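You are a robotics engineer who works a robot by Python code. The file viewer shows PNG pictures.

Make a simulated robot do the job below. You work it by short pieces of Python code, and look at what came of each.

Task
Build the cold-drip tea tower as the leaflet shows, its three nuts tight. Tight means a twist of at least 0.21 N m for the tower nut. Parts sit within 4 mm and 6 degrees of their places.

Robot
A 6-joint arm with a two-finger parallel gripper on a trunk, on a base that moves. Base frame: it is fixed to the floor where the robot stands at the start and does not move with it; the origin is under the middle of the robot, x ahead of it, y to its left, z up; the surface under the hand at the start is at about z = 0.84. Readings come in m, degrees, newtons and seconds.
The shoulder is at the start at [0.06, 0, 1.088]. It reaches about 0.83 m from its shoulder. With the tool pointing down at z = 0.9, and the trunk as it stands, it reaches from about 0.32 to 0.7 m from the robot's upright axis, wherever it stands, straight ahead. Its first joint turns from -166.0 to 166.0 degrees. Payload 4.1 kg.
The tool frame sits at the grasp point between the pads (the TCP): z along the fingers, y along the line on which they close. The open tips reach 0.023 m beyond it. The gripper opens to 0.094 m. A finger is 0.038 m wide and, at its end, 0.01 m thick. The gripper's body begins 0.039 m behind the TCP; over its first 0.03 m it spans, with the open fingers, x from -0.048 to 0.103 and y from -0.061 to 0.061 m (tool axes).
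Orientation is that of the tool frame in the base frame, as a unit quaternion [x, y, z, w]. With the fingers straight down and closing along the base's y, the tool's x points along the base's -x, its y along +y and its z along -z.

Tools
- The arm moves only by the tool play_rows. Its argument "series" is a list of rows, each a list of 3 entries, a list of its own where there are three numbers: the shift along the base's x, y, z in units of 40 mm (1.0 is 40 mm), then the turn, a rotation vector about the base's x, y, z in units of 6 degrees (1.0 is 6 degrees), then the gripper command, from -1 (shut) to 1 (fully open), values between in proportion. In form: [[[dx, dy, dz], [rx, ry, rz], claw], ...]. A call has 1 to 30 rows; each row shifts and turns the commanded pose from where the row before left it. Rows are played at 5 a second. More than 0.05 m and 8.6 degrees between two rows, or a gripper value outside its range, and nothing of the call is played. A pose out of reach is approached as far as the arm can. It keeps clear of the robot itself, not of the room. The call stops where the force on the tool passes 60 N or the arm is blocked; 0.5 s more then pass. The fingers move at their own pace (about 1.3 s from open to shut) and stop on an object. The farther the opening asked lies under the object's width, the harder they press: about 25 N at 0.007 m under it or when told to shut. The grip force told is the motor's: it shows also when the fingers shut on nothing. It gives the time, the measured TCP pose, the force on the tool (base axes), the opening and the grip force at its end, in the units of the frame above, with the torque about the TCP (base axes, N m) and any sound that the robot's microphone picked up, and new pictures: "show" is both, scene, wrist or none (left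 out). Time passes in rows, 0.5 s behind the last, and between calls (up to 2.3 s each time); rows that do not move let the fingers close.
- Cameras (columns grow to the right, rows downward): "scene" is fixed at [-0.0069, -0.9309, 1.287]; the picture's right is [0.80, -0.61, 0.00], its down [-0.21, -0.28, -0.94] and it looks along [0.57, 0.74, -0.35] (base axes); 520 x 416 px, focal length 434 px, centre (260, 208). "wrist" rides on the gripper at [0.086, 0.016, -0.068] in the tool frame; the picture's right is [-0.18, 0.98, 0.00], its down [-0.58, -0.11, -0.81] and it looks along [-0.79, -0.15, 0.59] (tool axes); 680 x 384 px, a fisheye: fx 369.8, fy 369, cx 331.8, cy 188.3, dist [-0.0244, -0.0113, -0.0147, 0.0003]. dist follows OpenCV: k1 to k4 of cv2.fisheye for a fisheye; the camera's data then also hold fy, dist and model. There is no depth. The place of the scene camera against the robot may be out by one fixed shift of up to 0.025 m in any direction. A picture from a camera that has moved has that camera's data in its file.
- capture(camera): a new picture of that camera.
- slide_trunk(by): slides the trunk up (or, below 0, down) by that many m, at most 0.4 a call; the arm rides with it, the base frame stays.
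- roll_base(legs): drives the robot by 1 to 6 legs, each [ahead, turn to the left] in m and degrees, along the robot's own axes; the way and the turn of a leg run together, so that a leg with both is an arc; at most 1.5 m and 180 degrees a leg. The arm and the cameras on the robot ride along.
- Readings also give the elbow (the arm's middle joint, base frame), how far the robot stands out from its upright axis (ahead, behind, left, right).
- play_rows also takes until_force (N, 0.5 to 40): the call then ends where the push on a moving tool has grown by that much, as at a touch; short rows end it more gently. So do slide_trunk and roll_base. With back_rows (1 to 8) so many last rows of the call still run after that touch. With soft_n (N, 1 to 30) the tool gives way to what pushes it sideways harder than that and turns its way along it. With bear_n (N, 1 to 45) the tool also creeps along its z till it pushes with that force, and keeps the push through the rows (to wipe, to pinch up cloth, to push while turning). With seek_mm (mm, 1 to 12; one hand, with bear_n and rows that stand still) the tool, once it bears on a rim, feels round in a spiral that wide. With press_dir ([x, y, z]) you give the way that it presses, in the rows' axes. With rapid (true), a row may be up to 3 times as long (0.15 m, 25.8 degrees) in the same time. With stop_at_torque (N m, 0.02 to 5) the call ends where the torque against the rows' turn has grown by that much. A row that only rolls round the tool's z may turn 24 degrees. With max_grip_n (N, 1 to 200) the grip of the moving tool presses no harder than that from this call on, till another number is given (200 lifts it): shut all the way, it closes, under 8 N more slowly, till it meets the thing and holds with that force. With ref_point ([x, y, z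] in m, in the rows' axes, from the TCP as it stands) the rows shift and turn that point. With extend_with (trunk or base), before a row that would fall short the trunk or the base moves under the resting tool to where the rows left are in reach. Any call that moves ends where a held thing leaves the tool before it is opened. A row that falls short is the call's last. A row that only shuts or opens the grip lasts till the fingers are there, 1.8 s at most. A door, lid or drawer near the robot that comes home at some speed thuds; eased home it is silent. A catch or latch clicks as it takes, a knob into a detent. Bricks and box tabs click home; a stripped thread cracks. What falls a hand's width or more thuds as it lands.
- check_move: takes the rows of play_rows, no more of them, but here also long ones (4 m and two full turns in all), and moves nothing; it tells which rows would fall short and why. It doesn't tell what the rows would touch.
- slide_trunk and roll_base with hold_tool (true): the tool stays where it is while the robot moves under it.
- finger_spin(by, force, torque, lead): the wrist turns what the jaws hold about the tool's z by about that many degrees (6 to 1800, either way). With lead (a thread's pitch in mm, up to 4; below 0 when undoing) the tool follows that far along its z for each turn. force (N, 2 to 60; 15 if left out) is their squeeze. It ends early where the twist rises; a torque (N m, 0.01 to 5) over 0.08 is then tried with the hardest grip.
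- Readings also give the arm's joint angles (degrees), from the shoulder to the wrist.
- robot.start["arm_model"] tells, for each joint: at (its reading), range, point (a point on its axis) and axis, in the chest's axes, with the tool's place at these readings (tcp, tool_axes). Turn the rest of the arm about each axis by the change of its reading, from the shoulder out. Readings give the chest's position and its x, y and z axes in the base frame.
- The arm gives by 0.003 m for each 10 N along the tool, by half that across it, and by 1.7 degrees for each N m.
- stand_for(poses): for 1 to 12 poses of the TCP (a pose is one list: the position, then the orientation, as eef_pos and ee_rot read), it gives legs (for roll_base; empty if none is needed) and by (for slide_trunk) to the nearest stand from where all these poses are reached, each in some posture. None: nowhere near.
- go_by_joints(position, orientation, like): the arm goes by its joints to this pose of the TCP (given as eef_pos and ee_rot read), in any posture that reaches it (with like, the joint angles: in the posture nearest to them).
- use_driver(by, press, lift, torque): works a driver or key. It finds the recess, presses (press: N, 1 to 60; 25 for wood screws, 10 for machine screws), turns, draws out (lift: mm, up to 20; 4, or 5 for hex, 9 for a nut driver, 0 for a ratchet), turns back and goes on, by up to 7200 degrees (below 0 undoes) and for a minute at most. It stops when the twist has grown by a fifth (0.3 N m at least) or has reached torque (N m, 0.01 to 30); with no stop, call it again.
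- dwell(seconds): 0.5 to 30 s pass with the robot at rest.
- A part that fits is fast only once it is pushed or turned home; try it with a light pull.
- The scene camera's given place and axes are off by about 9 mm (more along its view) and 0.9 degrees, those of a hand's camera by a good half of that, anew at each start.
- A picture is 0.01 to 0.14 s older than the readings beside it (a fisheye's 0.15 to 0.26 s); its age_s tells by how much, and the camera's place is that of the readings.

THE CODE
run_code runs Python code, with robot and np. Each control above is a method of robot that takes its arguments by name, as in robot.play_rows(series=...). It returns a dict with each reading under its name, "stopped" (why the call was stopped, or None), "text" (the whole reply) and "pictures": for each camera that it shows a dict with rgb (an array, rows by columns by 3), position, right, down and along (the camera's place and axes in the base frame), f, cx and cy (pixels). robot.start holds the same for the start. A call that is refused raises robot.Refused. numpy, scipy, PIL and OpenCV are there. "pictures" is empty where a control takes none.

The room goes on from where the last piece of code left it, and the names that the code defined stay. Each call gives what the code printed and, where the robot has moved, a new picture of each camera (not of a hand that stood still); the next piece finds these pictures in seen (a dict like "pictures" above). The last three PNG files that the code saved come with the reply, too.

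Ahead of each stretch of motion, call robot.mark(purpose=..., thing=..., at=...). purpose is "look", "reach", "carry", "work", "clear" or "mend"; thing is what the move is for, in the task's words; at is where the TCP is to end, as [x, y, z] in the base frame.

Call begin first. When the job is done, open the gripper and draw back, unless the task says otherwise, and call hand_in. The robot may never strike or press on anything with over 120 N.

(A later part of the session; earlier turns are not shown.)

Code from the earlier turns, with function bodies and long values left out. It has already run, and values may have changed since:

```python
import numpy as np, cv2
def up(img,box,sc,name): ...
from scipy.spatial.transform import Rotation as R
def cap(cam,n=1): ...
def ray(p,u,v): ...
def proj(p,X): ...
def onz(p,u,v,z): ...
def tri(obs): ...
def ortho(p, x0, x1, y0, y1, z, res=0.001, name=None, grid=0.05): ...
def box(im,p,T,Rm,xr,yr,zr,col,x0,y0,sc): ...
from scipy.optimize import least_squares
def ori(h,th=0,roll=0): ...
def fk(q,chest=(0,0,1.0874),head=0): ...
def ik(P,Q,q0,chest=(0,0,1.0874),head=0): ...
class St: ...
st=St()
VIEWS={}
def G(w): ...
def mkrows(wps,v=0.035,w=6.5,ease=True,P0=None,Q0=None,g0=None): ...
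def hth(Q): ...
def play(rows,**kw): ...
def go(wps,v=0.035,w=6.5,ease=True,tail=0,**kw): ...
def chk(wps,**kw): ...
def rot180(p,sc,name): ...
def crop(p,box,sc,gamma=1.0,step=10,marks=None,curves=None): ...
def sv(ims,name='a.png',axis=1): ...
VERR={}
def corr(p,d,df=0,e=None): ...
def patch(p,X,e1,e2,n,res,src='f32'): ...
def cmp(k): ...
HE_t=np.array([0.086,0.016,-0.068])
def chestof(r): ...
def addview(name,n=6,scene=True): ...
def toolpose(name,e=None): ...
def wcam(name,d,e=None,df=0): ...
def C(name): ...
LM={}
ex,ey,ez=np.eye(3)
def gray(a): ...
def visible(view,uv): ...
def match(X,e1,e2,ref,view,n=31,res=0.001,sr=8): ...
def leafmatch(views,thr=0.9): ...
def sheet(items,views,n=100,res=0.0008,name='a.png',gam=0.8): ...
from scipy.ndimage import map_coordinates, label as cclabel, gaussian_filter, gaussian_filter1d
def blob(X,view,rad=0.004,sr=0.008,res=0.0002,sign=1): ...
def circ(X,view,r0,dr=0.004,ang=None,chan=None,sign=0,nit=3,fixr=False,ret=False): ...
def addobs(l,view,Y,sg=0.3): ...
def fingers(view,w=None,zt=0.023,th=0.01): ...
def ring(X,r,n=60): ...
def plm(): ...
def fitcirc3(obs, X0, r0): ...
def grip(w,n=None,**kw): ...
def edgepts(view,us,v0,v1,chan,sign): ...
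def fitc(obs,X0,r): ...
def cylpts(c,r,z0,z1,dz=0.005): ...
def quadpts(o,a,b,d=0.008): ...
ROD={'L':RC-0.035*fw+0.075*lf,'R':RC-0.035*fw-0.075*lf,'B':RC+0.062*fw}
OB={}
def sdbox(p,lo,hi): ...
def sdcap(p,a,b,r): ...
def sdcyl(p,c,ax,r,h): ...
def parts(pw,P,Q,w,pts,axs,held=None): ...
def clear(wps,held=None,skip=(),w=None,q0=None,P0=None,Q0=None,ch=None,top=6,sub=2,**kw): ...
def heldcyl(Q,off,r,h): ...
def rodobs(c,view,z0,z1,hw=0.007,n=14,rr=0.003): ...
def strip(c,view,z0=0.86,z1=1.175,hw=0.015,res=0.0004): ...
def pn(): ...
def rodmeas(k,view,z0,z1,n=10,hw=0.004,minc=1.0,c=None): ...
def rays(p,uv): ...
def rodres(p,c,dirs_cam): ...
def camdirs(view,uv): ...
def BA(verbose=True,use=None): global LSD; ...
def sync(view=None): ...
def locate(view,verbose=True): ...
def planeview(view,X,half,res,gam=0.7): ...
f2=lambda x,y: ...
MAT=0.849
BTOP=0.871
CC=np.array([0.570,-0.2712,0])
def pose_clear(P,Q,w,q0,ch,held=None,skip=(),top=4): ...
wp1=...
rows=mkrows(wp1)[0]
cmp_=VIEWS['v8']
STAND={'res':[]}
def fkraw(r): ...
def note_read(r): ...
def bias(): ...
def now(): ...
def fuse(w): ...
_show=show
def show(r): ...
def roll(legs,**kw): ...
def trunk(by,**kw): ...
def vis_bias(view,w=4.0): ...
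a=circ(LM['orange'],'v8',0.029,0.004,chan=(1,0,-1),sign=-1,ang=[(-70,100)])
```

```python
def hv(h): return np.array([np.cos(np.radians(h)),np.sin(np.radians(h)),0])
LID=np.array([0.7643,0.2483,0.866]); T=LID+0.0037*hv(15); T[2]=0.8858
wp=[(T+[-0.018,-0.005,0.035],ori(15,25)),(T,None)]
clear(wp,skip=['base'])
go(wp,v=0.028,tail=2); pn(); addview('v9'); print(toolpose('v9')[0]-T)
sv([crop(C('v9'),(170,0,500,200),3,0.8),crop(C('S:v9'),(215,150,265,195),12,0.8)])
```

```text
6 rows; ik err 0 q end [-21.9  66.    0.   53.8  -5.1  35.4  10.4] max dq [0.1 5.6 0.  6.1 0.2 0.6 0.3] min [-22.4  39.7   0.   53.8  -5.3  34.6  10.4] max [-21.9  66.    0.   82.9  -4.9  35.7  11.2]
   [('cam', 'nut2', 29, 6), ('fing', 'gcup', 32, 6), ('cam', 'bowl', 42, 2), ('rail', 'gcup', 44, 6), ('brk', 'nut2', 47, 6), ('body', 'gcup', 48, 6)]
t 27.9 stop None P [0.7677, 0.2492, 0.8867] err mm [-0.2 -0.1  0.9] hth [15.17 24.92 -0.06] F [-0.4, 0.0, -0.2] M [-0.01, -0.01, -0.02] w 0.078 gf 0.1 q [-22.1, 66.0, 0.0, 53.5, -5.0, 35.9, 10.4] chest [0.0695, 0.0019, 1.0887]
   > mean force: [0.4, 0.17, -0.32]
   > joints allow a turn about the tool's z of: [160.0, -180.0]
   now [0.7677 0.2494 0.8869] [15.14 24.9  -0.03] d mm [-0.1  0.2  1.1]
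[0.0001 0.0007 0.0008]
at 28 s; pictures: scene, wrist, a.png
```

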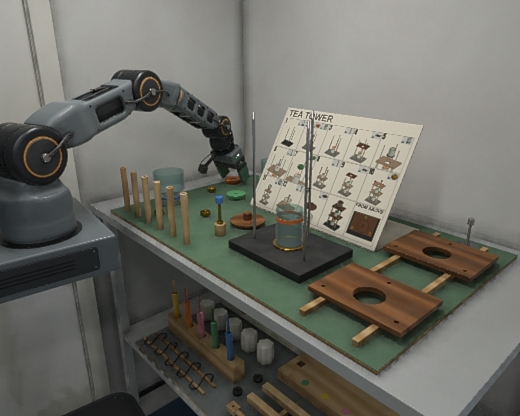

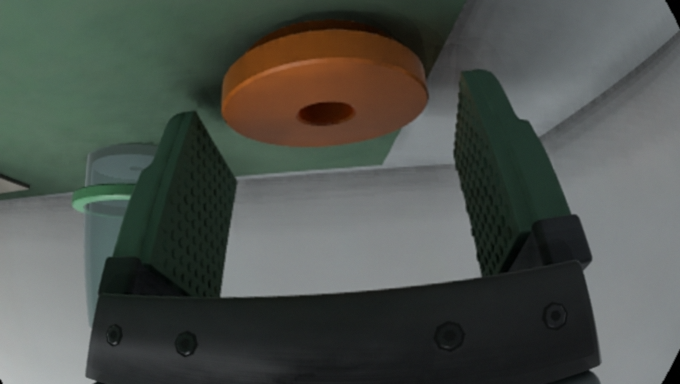

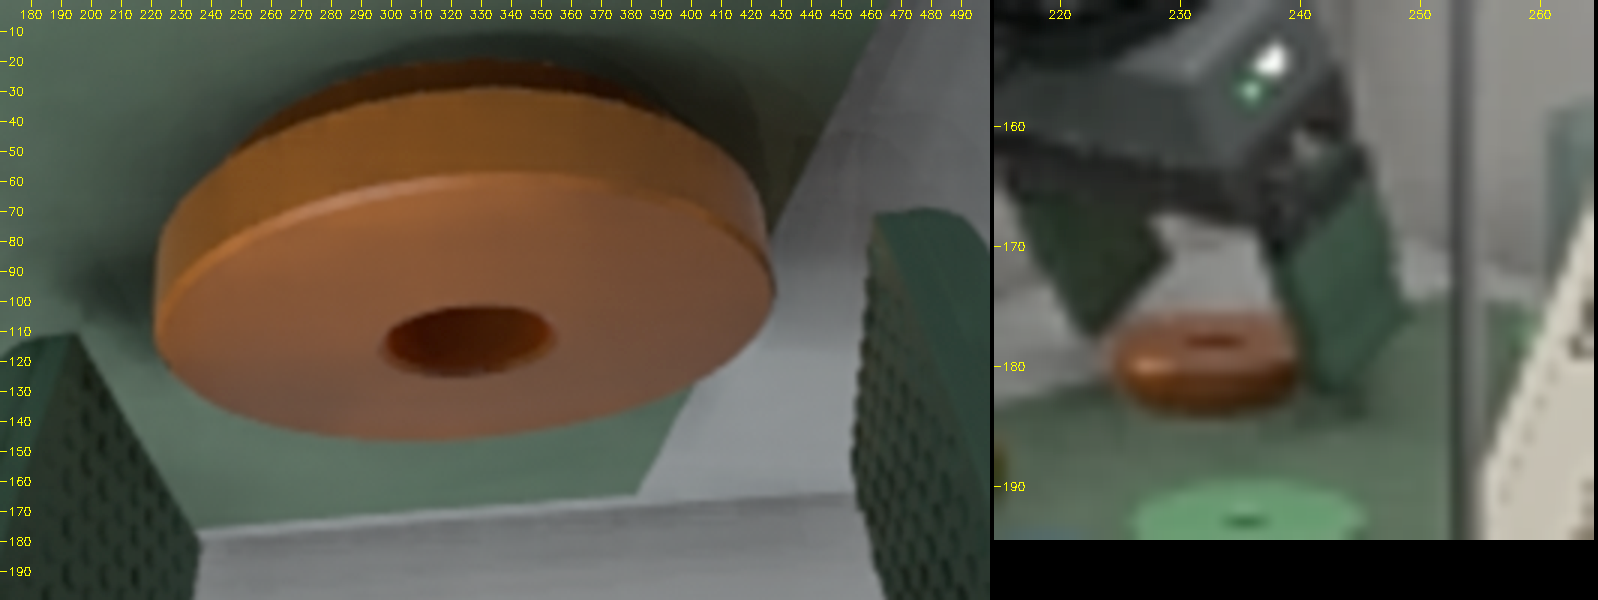

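```python
def circ3(X,view,r,dr=0.003,ang=None,chan=None,sign=0,nit=3):
    X=np.array(X,float); p=C(view)
    for it in range(nit):
        _,_,Pe=circ(X,view,r,dr,ang,chan,sign,nit=1,fixr=True,ret=True); D=Pe-p['position']; 
        def f(x):
            Q=p['position']+D*((x[2]-p['position'][2])/D[:,2:3]); return (np.hypot(Q[:,0]-x[0],Q[:,1]-x[1])-r)*1000
        sol=least_squares(f,X,loss='cauchy',f_scale=0.25,x_scale=0.001); X=sol.x; dr=max(dr*0.7,0.0012)
    return X,round(float(np.median(np.abs(sol.fun))),2),len(Pe)
for r_ in (0.0295,0.030): print(r_,circ3(LID,'v9',r_))
print('flange bottom',fitc([('v9',335,28.5),('v9',290,33.5),('v9',380,34),('v9',255,47),('v9',405,48)],[0.7643,0.2483,0.858],0.0297))
print('plug bottom',fitc([('v9',335,19),('v9',300,21.5),('v9',365,23),('v9',270,33)],[0.7643,0.2483,0.85],0.025))
P,Q=toolpose('v9'); print('corners',P+Q.apply([[0.0186,0.03,0.022],[0.0186,-0.03,0.022]]))
```

```text
0.0295 (array([0.7635, 0.2489, 0.866 ]), 0.26, 90)
0.03 (array([0.7651, 0.2491, 0.8654]), 0.29, 90)
flange bottom (array([0.7685, 0.2495, 0.8544]), array([0.4, 0.2, 0.8, 0.3, 0.6]))
plug bottom (array([0.7697, 0.2501, 0.8466]), array([0.5, 0.3, 0.1, 0.2]))
corners [[0.7528 0.2769 0.8588]
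 [0.7684 0.219  0.8588]]
at 28 s; pictures: none, as the robot has not moved
```

```python
sync('v9')
play([[[0,0,-0.025],[0,0,0],G(0.07)],[[0,0,0],[0,0,0],-1]],max_grip_n=15); st.g=-1
addview('g_olid'); X=circ3(LID,'g_olid',0.0297); print(X); P,Q=toolpose('g_olid'); OFF=Q.inv().apply(X[0]-P); print(P,OFF)
hc=heldcyl(st.Q,X[0]-P-[0,0,0.008],0.03,0.008)
OB['carafe']=cylpts(CC,0.030,BTOP,0.957)
wp=[((0.755,0.243,0.94),None),((0.66,0.17,1.05),None),((0.50,-0.06,1.07),ori(12,25)),((0.462,-0.22,1.04),ori(8,25)),((0.50,-0.281,1.015),ori(8,25))]
clear(wp+[((0.573,-0.271,1.0),None),((0.573,-0.271,0.985),None)],hc,w=0.06,skip=['base'])
```

```text
t 29.5 stop None P [0.7676, 0.2482, 0.8862] err mm [-0.3 -1.8  0.6] hth [15.17 24.92 -0.06] F [0.4, 0.2, -0.4] M [0.07, -0.01, -0.03] w 0.0579 gf 14.3 q [-22.0, 66.0, 0.0, 53.6, -4.9, 35.8, 10.2] chest [0.0696, 0.0019, 1.0887]
   > joints allow a turn about the tool's z of: [160.0, -180.0]
(array([0.7644, 0.248 , 0.8659]), 0.26, 88)
[0.7679 0.2489 0.8863] [0.0118 0.     0.0169]
26 rows; ik err 0 q end [ 37.5  30.2   0.  101.   31.8  34.9 -69.6] max dq [6.2 7.  0.  7.4 3.9 1.6 8.2] min [-22.   -3.9   0.   53.5  -5.   29.3 -78. ] max [ 45.3  66.2   0.  130.9  33.4  38.   10.3]
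   [('held', 'carafe', -8, 26), ('fing', 'carafe', 0, 26), ('wrist', 'rodL', 18, 26), ('fing', 'rodL', 21, 18), ('fing', 'rodR', 24, 23), ('rail', 'rodR', 25, 24)]
at 30 s; pictures: scene, wrist
```

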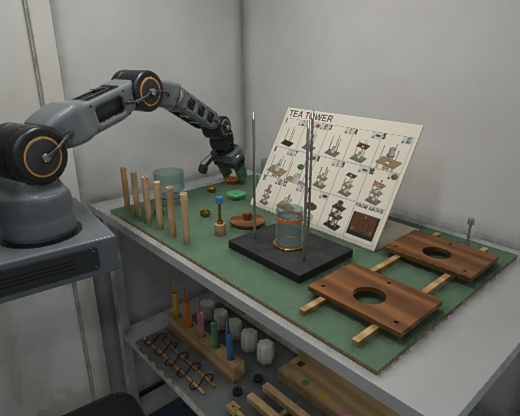

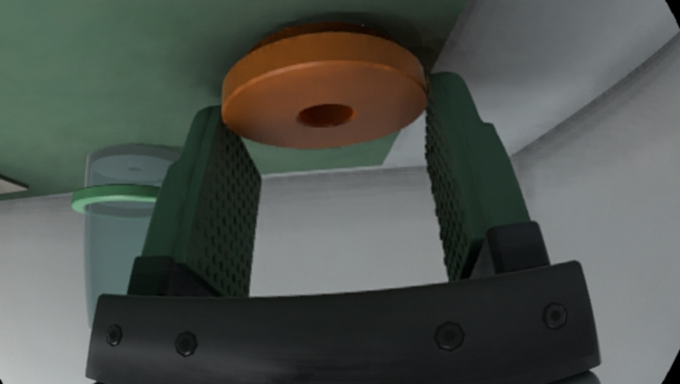

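```python
robot.mark(purpose='carry',thing='orange lid',at=[0.573,-0.271,0.985])
go(wp[:-1]+[((0.505,-0.280,1.018),ori(8,25)),((0.5728,-0.2708,1.003),None)],tail=2); pn()
addview('v10'); 
def autoloc(view,rods,thr=0.9,w=4.0):
    leafmatch([view],thr)
    for k,z0,z1 in rods: rodmeas(k,view,z0,z1)
    P,Q=locate(view); 
    if w: vis_bias(view,w)
    return P,Q
P,Q=autoloc('v10',[('L',0.97,1.03),('R',0.96,1.03),('B',1.0,1.05)])
X=circ3(P+Q.apply(OFF),'v10',0.0297); print(X,Q.inv().apply(X[0]-P))
sv([crop(C('v10'),(170,0,500,200),3,0.8,curves=[ring(CC+[0,0,0.957],0.029)]),crop(C('S:v10'),(262,180,315,240),11,0.8)])
```

```text
t 35.0 stop None P [0.5711, -0.2721, 1.001] err mm [-1.7 -1.3 -2. ] hth [ 7.85 25.11 -0.1 ] F [0.1, 0.3, -0.4] M [0.01, 0.04, -0.03] w 0.0579 gf 14.3 q [37.4, 28.3, 0.0, 100.9, 30.3, 36.4, -67.6] chest [0.0695, 0.0018, 1.0887]
   > mean force: [0.33, 0.17, -0.64]
   > joints allow a turn about the tool's z of: [240.0, -100.0]
   now [ 0.5721 -0.2716  1.0006] [ 7.83 25.1  -0.11] d mm [-0.7 -0.8 -2.4]
L v10 6 off [0.9 0.9 0.8 0.8 0.8 0.9] w 5.7
R v10 10 off [-0.1 -0.1  0.  -0.2 -0.2 -0.2 -0.2 -0.2 -0.2 -0.2] w 6.0
B v10 7 off [0.5 0.5 0.5 0.6 0.7 0.5 0.5] w 5.5
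v10 n 9 3 P [ 0.5731 -0.2719  1.0001] [ 7.84 25.06 -0.12] e [ 0.7 -0.5 -0.3] [-0.01  0.03  0.01] sd [0.1 0.1 0.3] cost 3.4 vs cmd [ 0.3 -1.1 -2.9]
   bias [ 0.4 -1.4 -1. ]
(array([ 0.5694, -0.2723,  0.9798]), 0.28, 85) [0.012  0.0001 0.0169]
at 35 s; pictures: scene, wrist, a.png
```

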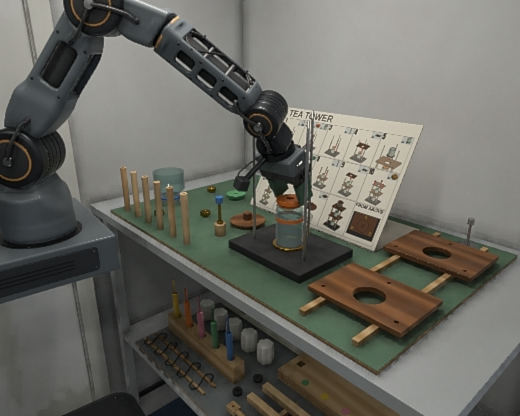

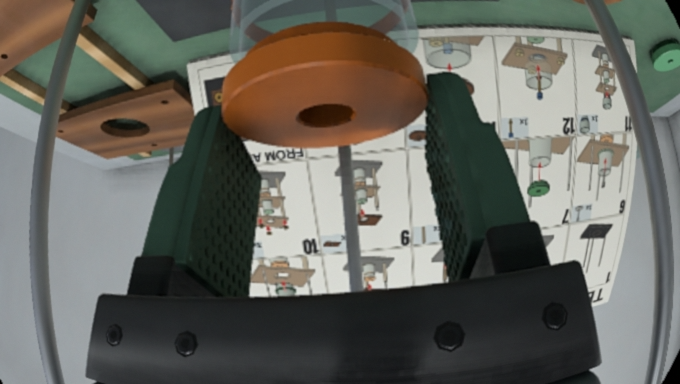

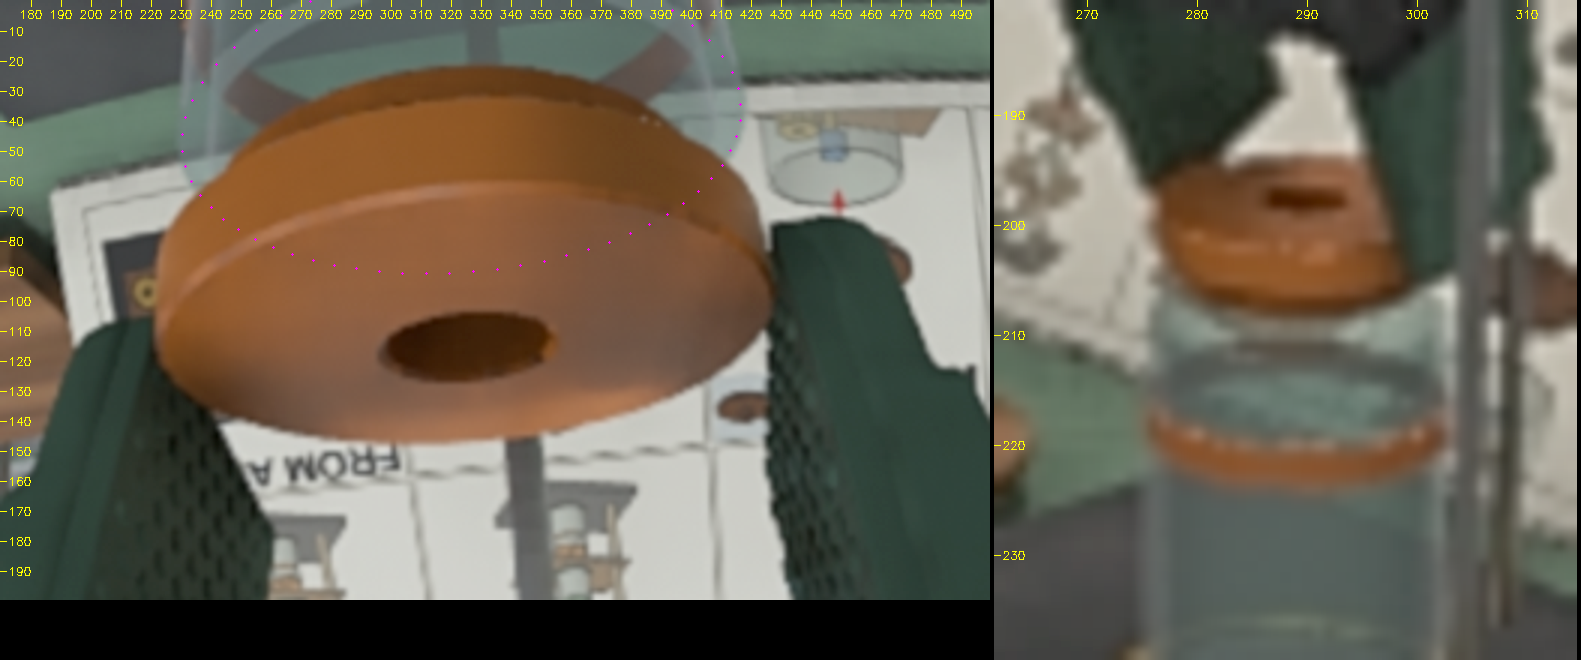

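```python
sync('v10'); p0=st.P.copy()
go([(p0+[0.0005,0.001,-0.003],None),(p0+[0.0005,0.001,-0.019],None)],v=0.003,ease=False,until_force=3); pn()
addview('v11'); P,Q=autoloc('v11',[('L',0.96,1.02),('R',0.95,1.02),('B',0.99,1.03)])
X=circ3(P+Q.apply(OFF),'v11',0.0297); print(X,Q.inv().apply(X[0]-P))
sv([crop(C('v11'),(170,0,500,200),3,0.8),crop(C('S:v11'),(262,180,315,240),11,0.8)])
```

```text
t 37.1 stop stopped in row 7: the force on the tool changed by as much as was asked; the commanded pose now lies on the row's line, as far along as the tool got P [0.5719, -0.2696, 0.9867] err mm [-1.7  1.3  5.6] hth [ 7.85 25.11 -0.1 ] F [-0.4, 0.3, 0.4] M [0.04, 0.03, 0.01] w 0.0579 gf 14.4 q [37.3, 29.7, 0.0, 101.6, 31.8, 34.6, -69.3] chest [0.0696, 0.0018, 1.0886]
   > joints allow a turn about the tool's z of: [240.0, -100.0]
   > stopped in row 7: the force on the tool changed by as much as was asked; the commanded pose now lies on the row's line, as far along as the tool got
   now [ 0.5725 -0.2701  0.9858] [ 7.81 25.09 -0.08] d mm [ 0.6 -0.5 -0.9]
L v11 7 off [0.8 0.8 0.6 0.6 0.6 0.6 0.6] w 5.8
R v11 10 off [0.  0.1 0.2 0.  0.1 0.1 0.1 0.1 0.1 0. ] w 6.0
B v11 8 off [0.5 0.4 0.5 0.5 0.6 0.6 0.5 0.6] w 5.5
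v11 n 9 3 P [ 0.5731 -0.2705  0.9861] [ 7.8  25.11 -0.09] e [ 0.4 -0.5 -0.1] [-0.   -0.02 -0.01] sd [0.1 0.1 0.3] cost 9.0 vs cmd [ 1.2 -0.9 -0.6]
   bias [ 0.5 -1.4 -0.7]
(array([ 0.5699, -0.2712,  0.9656]), 0.34, 85) [ 0.0116 -0.0002  0.0172]
at 37 s; pictures: scene, wrist, a.png
```

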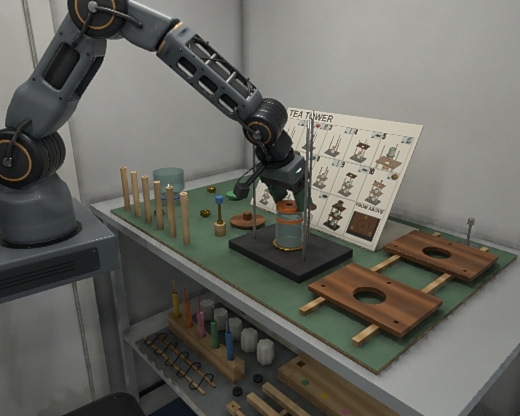

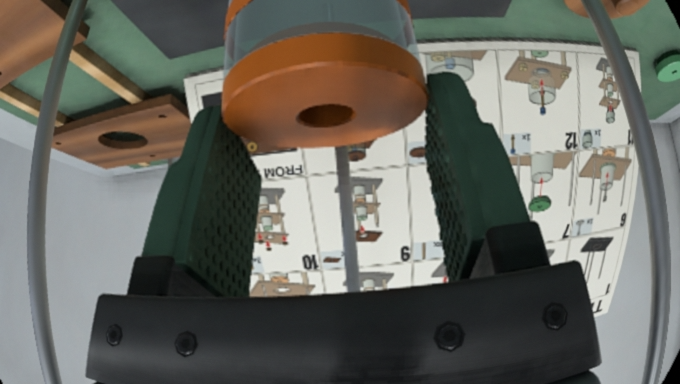

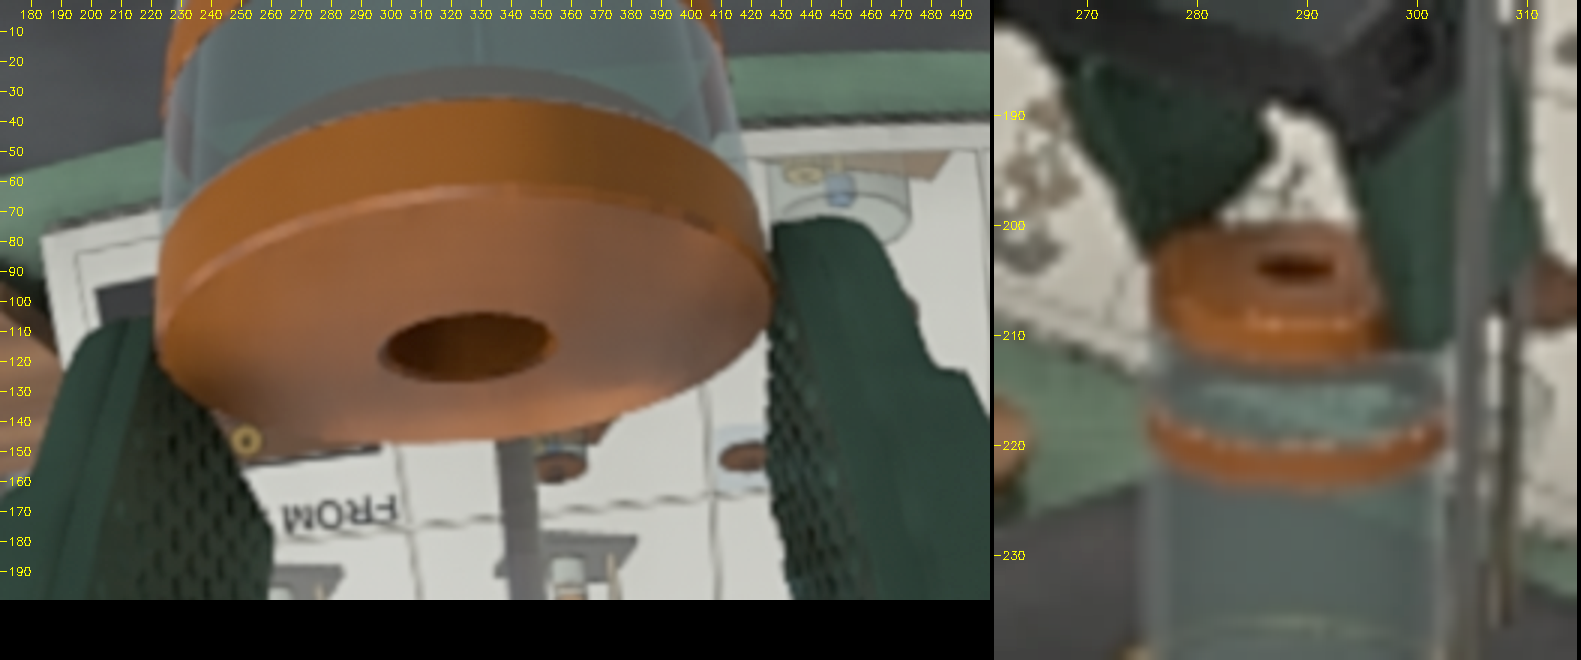

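```python
OB['carafe']=cylpts(CC,0.030,BTOP,0.9656)
sync('v11')
robot.mark(purpose='clear',thing='orange lid',at=[0.47,-0.275,1.03])
grip(0.074)
SP={6:LM['sp6']*[1,1,0],5:LM['sp5']*[1,1,0],4:LM['sp4']*[1,1,0],3:LM['sp3']*[1,1,0]}; SP[5]=(SP[6]+SP[4])/2; SP[2]=SP[3]+(SP[3]-SP[6])/3; SP[1]=SP[3]+2*(SP[3]-SP[6])/3
for k,c in SP.items(): OB['sp%d'%k]=cylpts(c,0.0082,MAT,0.9753)
def spT(k,h,s_=0.007,z=0.963): return SP[k]-s_*hv(h)+[0,0,z]
T=spT(6,65)
wp=[((0.55,-0.274,1.005),None),((0.47,-0.27,1.03),ori(14,28),G(0.06)),((0.405,-0.20,1.005),ori(52,47),G(0.04)),(T-0.045*hv(65)+[0,0,0.008],ori(65,55),G(0.036)),(T,None)]
clear(wp,skip=['base']); chk(wp)
```

```text
t 37.9 stop None P [0.5719, -0.2697, 0.9866] err mm [-1.2  0.8  0.5] hth [ 7.85 25.11 -0.1 ] F [-0.2, 0.3, 0.0] M [-0.01, 0.01, 0.03] w 0.0741 gf 0.0 q [37.3, 29.7, 0.0, 101.6, 31.8, 34.6, -69.3] chest [0.0696, 0.0018, 1.0887]
   > mean force: [0.21, 0.05, 0.25]
   > joints allow a turn about the tool's z of: [240.0, -100.0]
15 rows; ik err 0 q end [  46.6   23.     0.   134.5   56.8   65.5 -157. ] max dq [ 4.   5.1  0.   5.6  3.9  4.3 10.2] min [  37.4   14.3    0.   101.2   31.5   34.7 -157. ] max [ 57.2  30.    0.  134.5  56.8  69.  -69.4]
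   [('fing', 'carafe', 7, 0), ('fing', 'sp6', 8, 14), ('wrist', 'rodL', 17, 0), ('fing', 'rodR', 18, 1), ('rail', 'rodR', 18, 1), ('fing', 'rodL', 19, 2)]
15 rows
every row is in reach
at 38 s; pictures: scene, wrist
```

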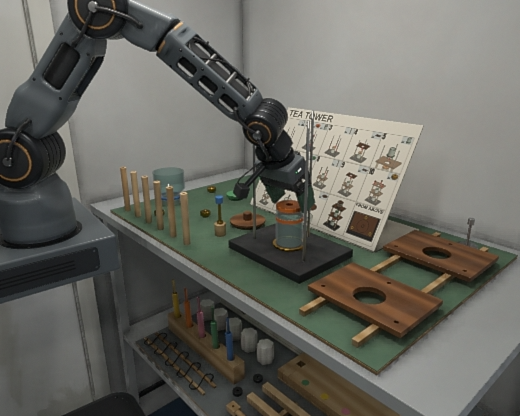

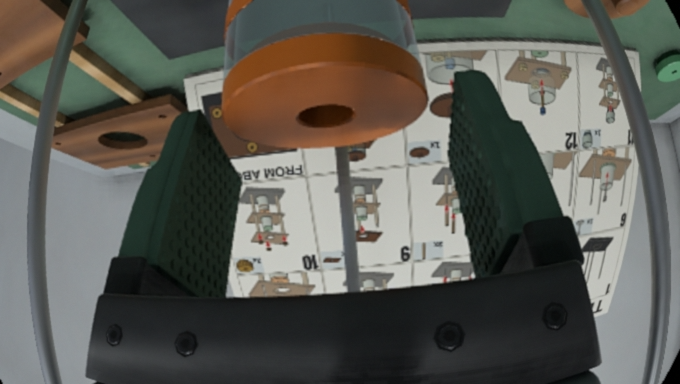

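```python
robot.mark(purpose='reach',thing='spacer',at=list(T))
go(wp[:-1],tail=1); pn(); addview('v12')
def barfit(c,view,z0,z1,rr=0.0082,n=10,hw=0.004):
    o,nrm=rodobs(c,view,z0,z1,hw,n,rr); return o,nrm
for k in (6,5): print(k,np.round(barfit(SP[k],'v12',0.935,0.968)[0].T*[[1],[1000],[1000],[1]],2))
rot180(VIEWS['v12'],2,'a.png')
```

```text
t 41.2 stop None P [0.3901, -0.1375, 0.9717] err mm [-0.3  0.8  0.7] hth [65.19 55.1   0.14] F [0.1, -0.5, 0.5] M [0.0, 0.0, -0.03] w 0.0358 gf 0.1 q [53.5, 23.1, 0.0, 131.0, 50.0, 69.9, -155.8] chest [0.0695, 0.0019, 1.0887]
   > joints allow a turn about the tool's z of: [320.0, -10.0]
   now [ 0.3904 -0.1376  0.9722] [65.13 55.08  0.11] d mm [-0.   0.8  1.2]
6 [[ 0.94  0.94  0.94  0.95  0.95  0.95  0.96  0.96  0.96  0.97]
 [-0.   -0.   -0.   -0.   -0.   -0.   -0.   -0.   -0.   -0.  ]
 [15.86 15.86 15.86 15.86 15.86 15.86 15.86 15.86 15.86 15.86]
 [10.24 12.01 16.78 20.77 21.07 21.08 20.75 20.8  21.29 21.77]]
5 [[ 0.94  0.94  0.94  0.95  0.95  0.95  0.96  0.96  0.96  0.97]
 [ 2.13  2.13  0.3   0.3   0.41  2.13 -1.02  1.22  0.3   0.2 ]
 [19.32 19.32 15.66 15.66 15.86 19.32 13.01 17.49 15.66 15.86]
 [ 7.9   7.74 10.89 14.54 11.69  8.54  2.41  2.29  2.17  2.17]]
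at 41 s; pictures: scene, wrist, a.png
```

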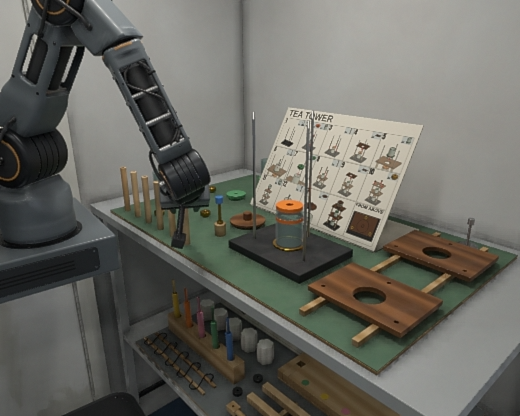

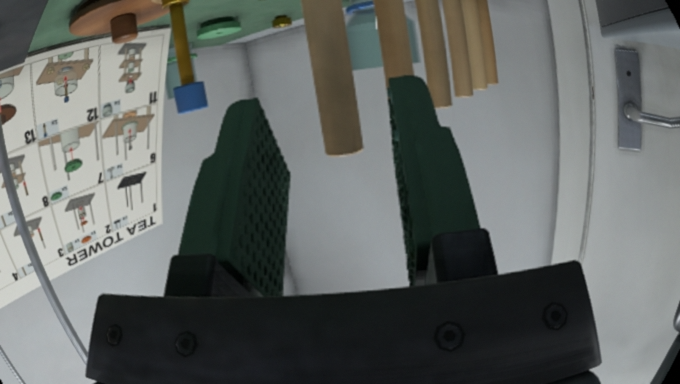

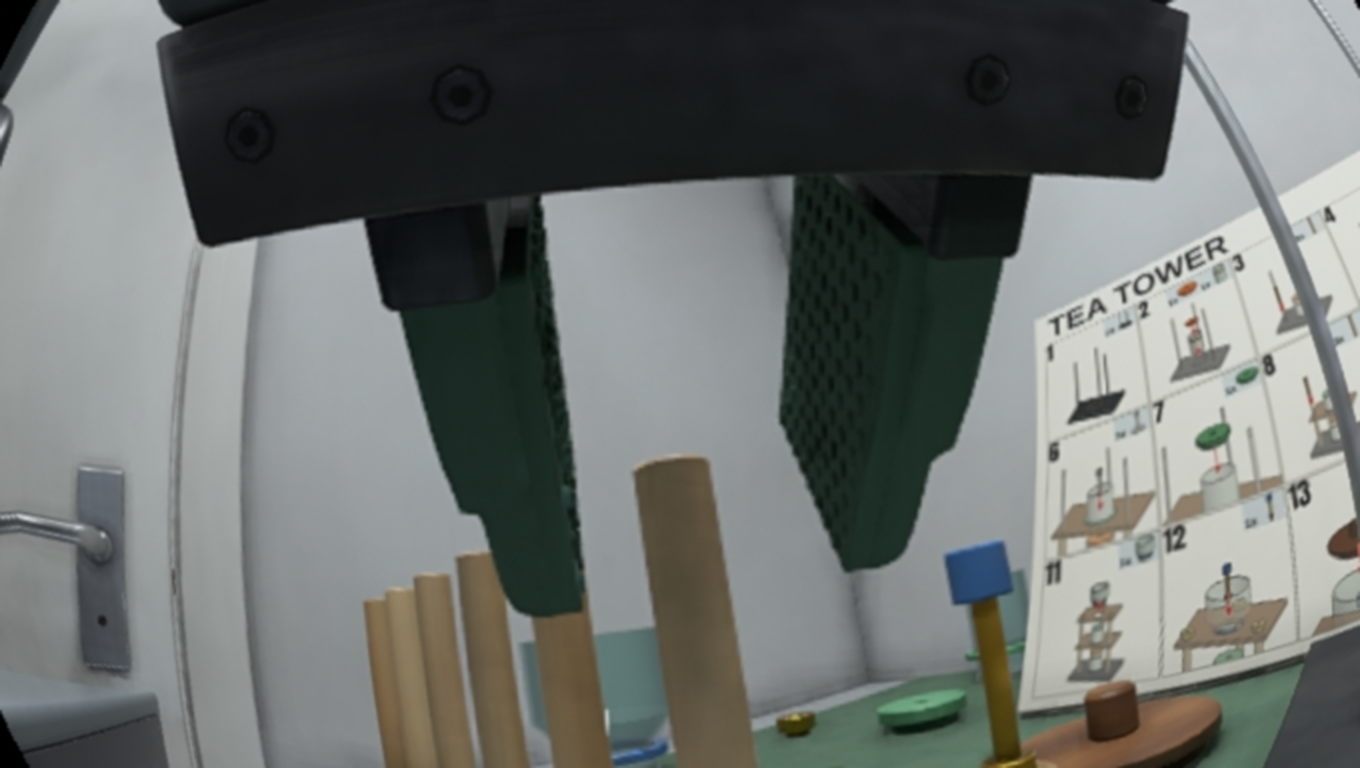

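```python
go([(T,None)],v=0.02,tail=1); pn()
grip(0.0,20); addview('g_sp6')
def cylfit(view,X0,ax0,r,s0,s1,n=16,hw=0.002,fixax=False,nit=3,chan=None,prior=None):
    """axis through X0 along ax0; silhouette edges between s0..s1 along it"""
    p=C(view); X=np.array(X0,float); ax=np.array(ax0,float)/np.linalg.norm(ax0); o=p['position']
    for it in range(nit):
        d=X-o; d-=ax*(d@ax); D=np.linalg.norm(d); d/=D; nrm=np.cross(ax,d); re=r/np.sqrt(1-(r/D)**2); E=[];Sg=[]
        t=np.linspace(-hw,hw,61)
        for s_ in np.linspace(s0,s1,n):
            for sg in (1,-1):
                P=X+ax*s_+(sg*re+t)[None,:,None]*nrm+np.linspace(-.001,.001,3)[:,None,None]*ax; uv=proj(p,P).astype(np.float32)
                if not visible(view,uv): continue
                I=cv2.remap(p['f32'],uv[...,0],uv[...,1],cv2.INTER_CUBIC).mean(0); dI=gaussian_filter1d(I,2,axis=0,order=1,mode='nearest')
                e=np.linalg.norm(dI,axis=1) if chan is None else -sg*(dI@np.array(chan,float))
                k=e[1:-1].argmax()+1
                if k<3 or k>57 or e[k]<0.25: continue
                kk=k+(e[k-1]-e[k+1])/(2*(e[k-1]-2*e[k]+e[k+1])); E.append(X+ax*s_+(sg*re-hw+kk*hw/30)*nrm-o); Sg.append(sg)
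        E=np.array(E); E/=np.linalg.norm(E,axis=1)[:,None]; Sg=np.array(Sg)
        def un(x):
            a=ax+(0 if fixax else 1)*(x[2]*nrm+x[3]*d); return X+x[0]*nrm+x[1]*d,a/np.linalg.norm(a)
        def f(x):
            Y,a=un(x); m=np.cross(a,E); m/=np.linalg.norm(m,axis=1)[:,None]
            return np.r_[(m@(o-Y)-Sg*r)*1000/0.08,x[2:]/(prior or 0.2),x[1]/0.02]
        sol=least_squares(f,np.zeros(4),loss='cauchy',f_scale=2,x_scale=0.001); X,ax=un(sol.x); hw=max(hw*0.7,0.001)
    return X,ax,round(float(np.median(np.abs(sol.fun[:-3])))*0.08,3),len(E)
v='g_sp6'; P,Q=toolpose(v)
for fx in (True,False):
    X,ax,e,n=cylfit(v,SP[6]+[0,0,0.95],ez,0.008,-0.035,0.02,fixax=fx,chan=(1,0,-1)); print(X,ax,e,n,'rel',(X-P)@hv(65),(X-P)@hv(155))
print(P,hth(Q)); rot180(VIEWS[v],2,'a.png')
```

```text
t 42.4 stop None P [0.4093, -0.0988, 0.9649] err mm [-0.1 -1.2  1.9] hth [64.82 54.96  0.11] F [0.0, 0.8, -0.2] M [0.0, -0.03, -0.01] w 0.0358 gf 0.1 q [46.5, 22.5, 0.0, 134.8, 56.7, 65.7, -156.6] chest [0.0696, 0.0018, 1.0887]
   > joints allow a turn about the tool's z of: [330.0, -10.0]
   now [ 0.4088 -0.0978  0.9646] [64.93 55.01  0.15] d mm [-0.6 -0.2  1.6]
t 43.8 stop None P [0.4095, -0.0988, 0.9649] err mm [ 0.1 -1.2  1.9] hth [65.05 54.95 -0.01] F [-0.3, 0.4, 0.1] M [0.0, -0.01, -0.02] w 0.0151 gf 17.5 q [46.5, 22.5, 0.0, 134.8, 56.8, 65.6, -156.8] chest [0.0696, 0.0018, 1.0887]
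   > mean force: [0.09, -0.2, 0.02]
   > joints allow a turn about the tool's z of: [330.0, -10.0]
[ 0.4123 -0.0911  0.95  ] [0. 0. 1.] 0.091 27 rel 0.007541621954366059 -1.5361037453333787e-05
[ 0.4165 -0.0857  0.9502] [0.186  0.2357 0.9539] 0.088 31 rel 0.014195580338729034 -0.001560031688450988
[ 0.4091 -0.0979  0.9644] [65.04 54.98 -0.01]
at 44 s; pictures: scene, wrist, a.png
```

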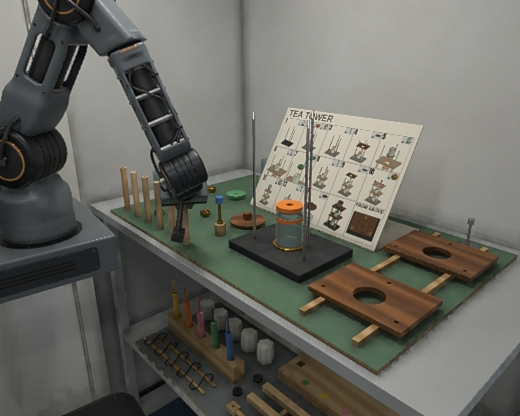

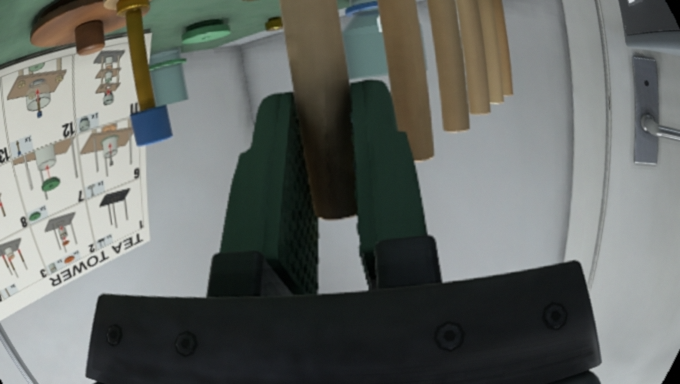

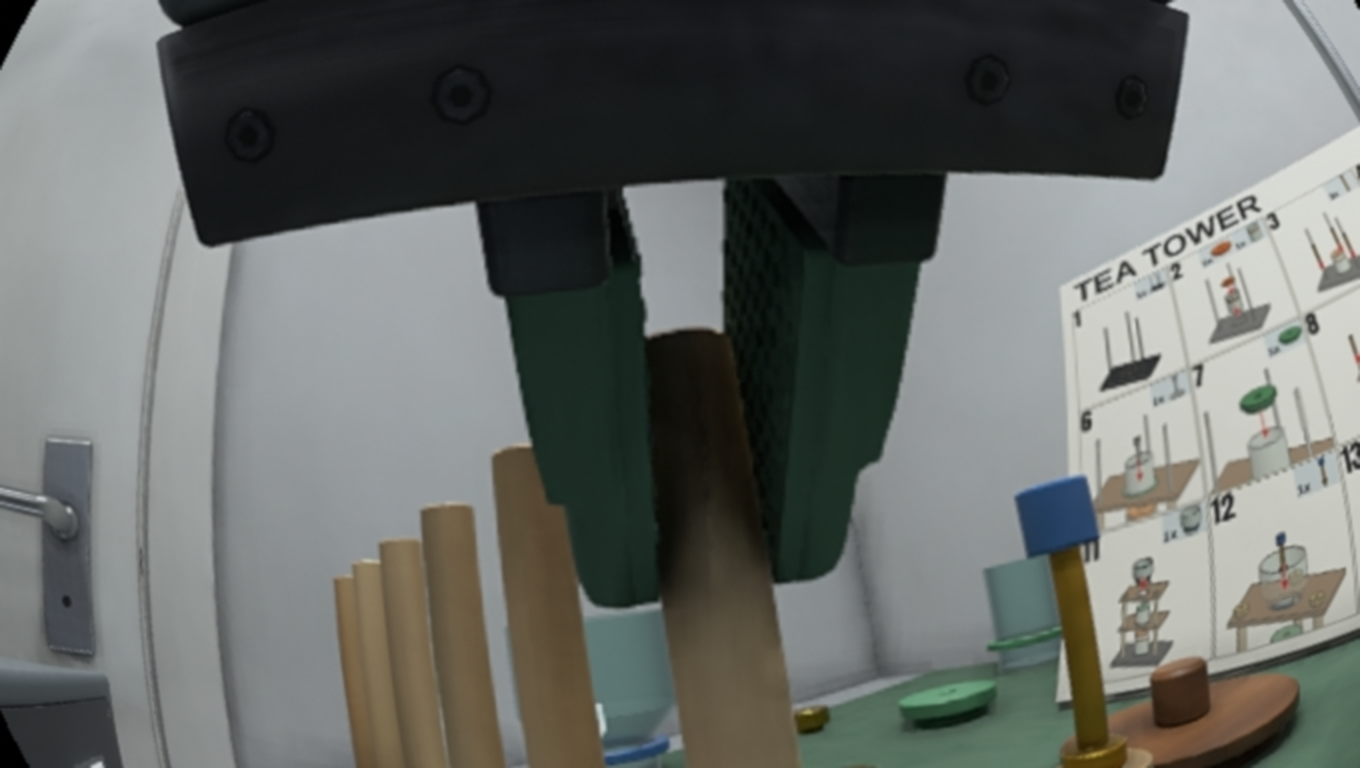

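```python
sync('g_sp6'); P,Q=toolpose('g_sp6')
HOLD={'b':Q.inv().apply(np.array([0.4123,-0.0911,0.8495])-P),'ax':Q.inv().apply(ez)}
hc=(HOLD['b']+HOLD['ax']*0.063,HOLD['ax'],0.008,0.063); OB.pop('sp6')
TIP=1.156
def tcp_for(target,Q,off): return np.array(target)-Q.apply(off)
Qr=ori(10,55); T=tcp_for(ROD['R']+[0,0,TIP+0.008],Qr,HOLD['b']); print(T)
wp=[(P+[0,-0.003,0.04],None),((0.425,-0.19,1.15),ori(48,55)),((0.48,-0.31,1.275),ori(20,55)),(T+[-0.012,0.004,0.006],Qr),(T,None)]
clear(wp,hc,w=0.016); chk(wp)
robot.mark(purpose='carry',thing='spacer',at=list(tcp_for(ROD['R']+[0,0,BTOP],Qr,HOLD['b'])))
go(wp,tail=2); pn(); addview('v13',10)
def sc_check(view,k,r=0.008,zb=TIP+0.008):
    P,Q=toolpose(view); b=P+Q.apply(HOLD['b']); a=Q.apply(HOLD['ax']); print('bottom',b,'axis',a,'off mm',np.round((b-ROD[k])[:2]*1000,1))
    o,nrm=rodobs(b,'S:'+view,b[2]+0.008,b[2]+0.075,0.004,8,r); print('scene lateral',np.round(o[:,1]*1000,1),np.round(o[:,2]*1000,1),nrm)
    return b
b=sc_check('v13','R')
sv([strip(ROD['R'],'S:v13',1.10,1.30,0.03,0.0002),crop(C('v13'),(200,0,480,300),3,0.7)])
```

```text
[ 0.5349 -0.3507  1.2789]
15 rows; ik err 0 q end [ 55.2  16.1   0.   79.8  54.2  66.4 -80.2] max dq [2.2 5.7 0.  5.9 1.4 4.8 6.5] min [  46.6    2.5    0.    79.8   52.9   65.6 -156.8] max [ 59.8  22.8   0.  134.5  56.7  82.9 -80.2]
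   [('held', 'rodR', 7, 15), ('fing', 'sp5', 22, 0), ('held', 'sp5', 43, 0), ('fing', 'valve', 53, 0), ('fing', 'rodL', 62, 7), ('held', 'valve', 71, 3)]
15 rows
every row is in reach
t 47.5 stop None P [0.5361, -0.3512, 1.2763] err mm [ 1.2 -0.5 -2.6] hth [10.26 55.24  0.07] F [-0.7, -0.4, 0.4] M [0.0, 0.03, 0.0] w 0.0151 gf 17.4 q [55.1, 16.1, 0.0, 80.1, 54.5, 66.3, -80.6] chest [0.0697, 0.0017, 1.0887]
   > mean force: [0.27, -0.2, -0.36]
   > joints allow a turn about the tool's z of: [250.0, -90.0]
   now [ 0.5362 -0.3513  1.2763] [10.23 55.18  0.06] d mm [ 1.3 -0.7 -2.6]
bottom [ 0.5437 -0.3497  1.1617] axis [-0.0033 -0.0018  1.    ] off mm [ 1.3 -0.3]
scene lateral [-0.8 -0.4 -0.6 -0.7 -0.6 -0.4 -0.1 -0.1] [16.  15.2 15.2 15.4 15.6 15.6 15.4 15.8] [-0.7309  0.6824  0.    ]
at 47 s; pictures: scene, wrist, a.png
```

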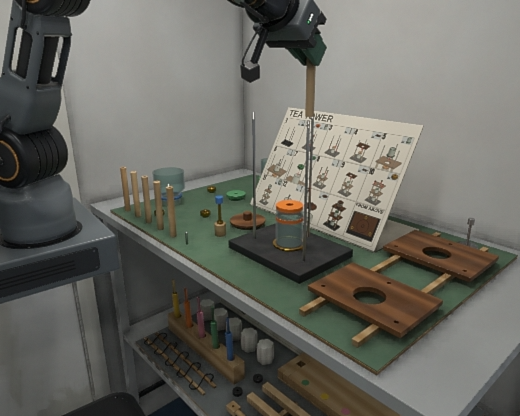

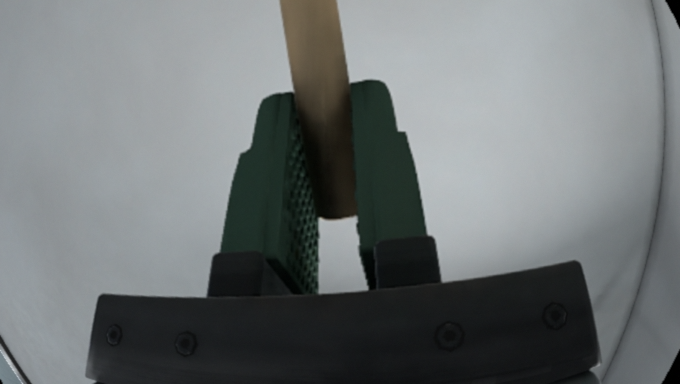

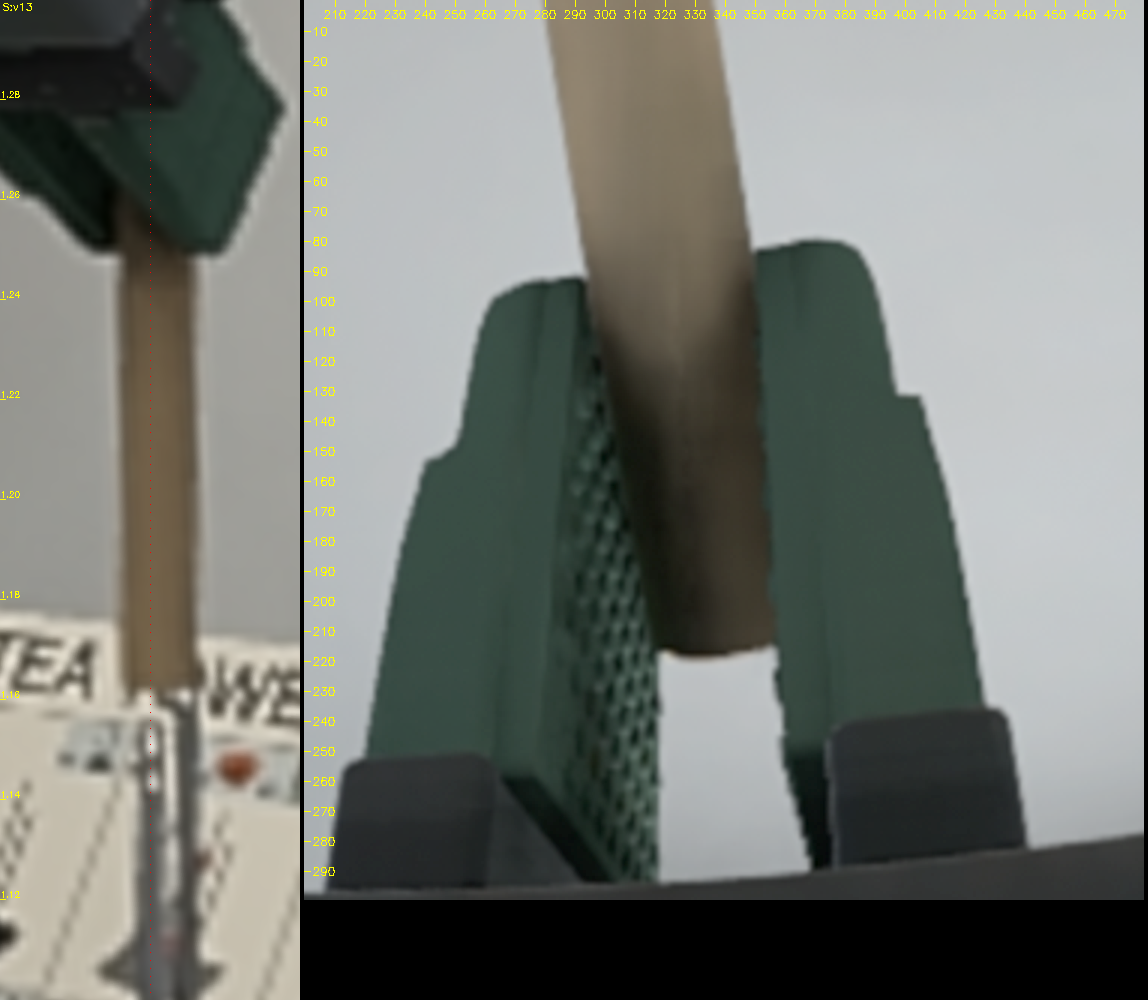

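```python
def sil(view,X,ax,r,s0,s1,n=16,hw=0.002,chan=None,sides=(1,-1),mine=0.25):
    p=C(view); o=p['position']; d=X-o; d=d-ax*(d@ax); D=np.linalg.norm(d); d/=D; nrm=np.cross(ax,d); re=r/np.sqrt(1-(r/D)**2); UV=[];Sg=[]; t=np.linspace(-hw,hw,61)
    for s_ in np.linspace(s0,s1,n):
        for sg in sides:
            P=X+ax*s_+(sg*re+t)[None,:,None]*nrm+np.linspace(-.001,.001,3)[:,None,None]*ax; uv=proj(p,P).astype(np.float32)
            if not visible(view,uv): continue
            I=cv2.remap(p['f32'],uv[...,0],uv[...,1],cv2.INTER_CUBIC).mean(0); dI=gaussian_filter1d(I,2.5,axis=0,order=1,mode='nearest')
            e=np.linalg.norm(dI,axis=1) if chan is None else -sg*(dI@np.array(chan,float)); k=e[1:-1].argmax()+1
            if k<3 or k>57 or e[k]<mine: continue
            kk=k+(e[k-1]-e[k+1])/(2*(e[k-1]-2*e[k]+e[k+1])); UV.append(proj(p,X+ax*s_+(sg*re-hw+kk*hw/30)*nrm)); Sg.append(sg)
    return np.array(UV),np.array(Sg)
def silres(p,dc,Sg,Y,a,r):
    E=dc@np.array([p['right'],p['down'],p['along']]); m=np.cross(a,E); m/=np.linalg.norm(m,axis=1)[:,None]; return (m@(p['position']-Y)-Sg*r)*1000
def spfit(view,wr=(0.066,0.088),sr=(0.006,0.08),sig_pose=0.0005,upd=True,wchan=None,schan=None):
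    P,Q=toolpose(view); b=P+Q.apply(HOLD['b']); a=Q.apply(HOLD['ax']); g=b+a*0.11
    uw,sw=sil(view,b,a,0.008,*wr,14,chan=wchan); us,ss=sil('S:'+view,b,a,0.008,*sr,24,hw=0.0035,chan=schan)
    pw=C(view); ps=C('S:'+view); dw=camdirs(view,uw); ds=camdirs('S:'+view,us) if len(us) else None
    def un(x): aa=a+np.r_[x[2:4],0]; aa/=np.linalg.norm(aa); return g+np.r_[x[:2],0],aa
    def f(x):
        Y,aa=un(x); out=[x[:2]/0.0003,x[2:4]/0.008,x[4:6]/sig_pose,silres(pw,dw,sw,Y,aa,0.008+x[6])/0.06,[x[6]/0.0001,x[7]/0.0005]]
        if ds is not None: out.append(silres(ps,ds,ss,Y+np.r_[x[4:6],0],aa,0.008+x[7])/0.35)
        return np.concatenate(out)
    sol=least_squares(f,np.zeros(8),loss='soft_l1',f_scale=2,x_scale=0.001); x=sol.x; Y,aa=un(x); bt=Y-aa*0.11
    J=np.array([[1,0,-0.11,0,1,0,0,0],[0,1,0,-0.11,0,1,0,0]]); sd=np.sqrt(np.diag(J@np.linalg.inv(sol.jac.T@sol.jac)@J.T))
    print('n',len(uw),len(us),'shift',np.round(x[:2]*1000,2),'tilt',np.round(np.degrees(x[2:4]),2),'pose',np.round(x[4:6]*1000,2),'dr',np.round(x[6:]*1000,2),'cost',round(sol.cost,1),'sd',np.round(sd*1000,2))
    if upd: HOLD['b']=Q.inv().apply(bt-P); HOLD['ax']=Q.inv().apply(aa); VERR[view]=VERR.get(view,np.zeros(6))+np.r_[x[4:6],0,0,0,0]
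    return bt+np.r_[x[4:6],0],aa
b,a=spfit('v13'); print(b,a,np.round((b-ROD['R'])*1000,1))
for k in 'LRB': print(k,np.round(rodobs(ROD[k],'S',1.142,1.152,0.002,4,0.0015)[0][:,1]*1000,2))
```

```text
n 28 48 shift [0.05 0.05] tilt [-0.47 -0.11] pose [ 0.12 -0.11] dr [-0.04 -0.25] cost 20.9 sd [0.45 0.44]
[ 0.5448 -0.3495  1.1617] [-0.0116 -0.0037  0.9999] [   2.4   -0.2 1161.7]
L [0.15 0.15 0.32 0.09]
R [-1.4  -1.22 -1.11 -1.05]
B [-1.78  0.53  0.61  0.61]
at 47 s; pictures: none, as the robot has not moved
```

```python
def upright(Q):
    a=Q.apply(HOLD['ax']); c=np.cross(a,ez); return R.from_rotvec(c)*Q
sync('v13'); Qn=upright(st.Q); T=tcp_for(ROD['R']+[0.0004,0,TIP+0.003],Qn,HOLD['b'])
go([(T,Qn)],v=0.002,ease=False,tail=2); pn(); addview('v14',10)
b,a=spfit('v14'); print(b,a,np.round((b-ROD['R'])*1000,1))
sv([strip(ROD['R'],'S:v14',1.12,1.26,0.03,0.0002)])
```

```text
t 48.3 stop None P [0.535, -0.35, 1.2731] err mm [-0.4  0.7 -0.8] hth [10.26 54.2  -0.1 ] F [0.2, -0.5, -0.7] M [-0.01, -0.03, 0.02] w 0.0151 gf 17.2 q [55.0, 15.8, 0.0, 80.4, 53.5, 66.3, -80.3] chest [0.0696, 0.0018, 1.0887]
   > mean force: [0.35, -0.27, 0.09]
   > joints allow a turn about the tool's z of: [250.0, -90.0]
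   now [ 0.5345 -0.35    1.2742] [10.25 54.21 -0.11] d mm [-0.8  0.7  0.3]
n 28 48 shift [ 0.12 -0.02] tilt [ 0.11 -0.05] pose [ 0.33 -0.33] dr [-0.03 -0.24] cost 55.2 sd [0.48 0.46]
[ 0.5413 -0.3492  1.1592] [0.0066 0.0013 1.    ] [  -1.1    0.2 1159.2]
at 48 s; pictures: scene, wrist, a.png
```

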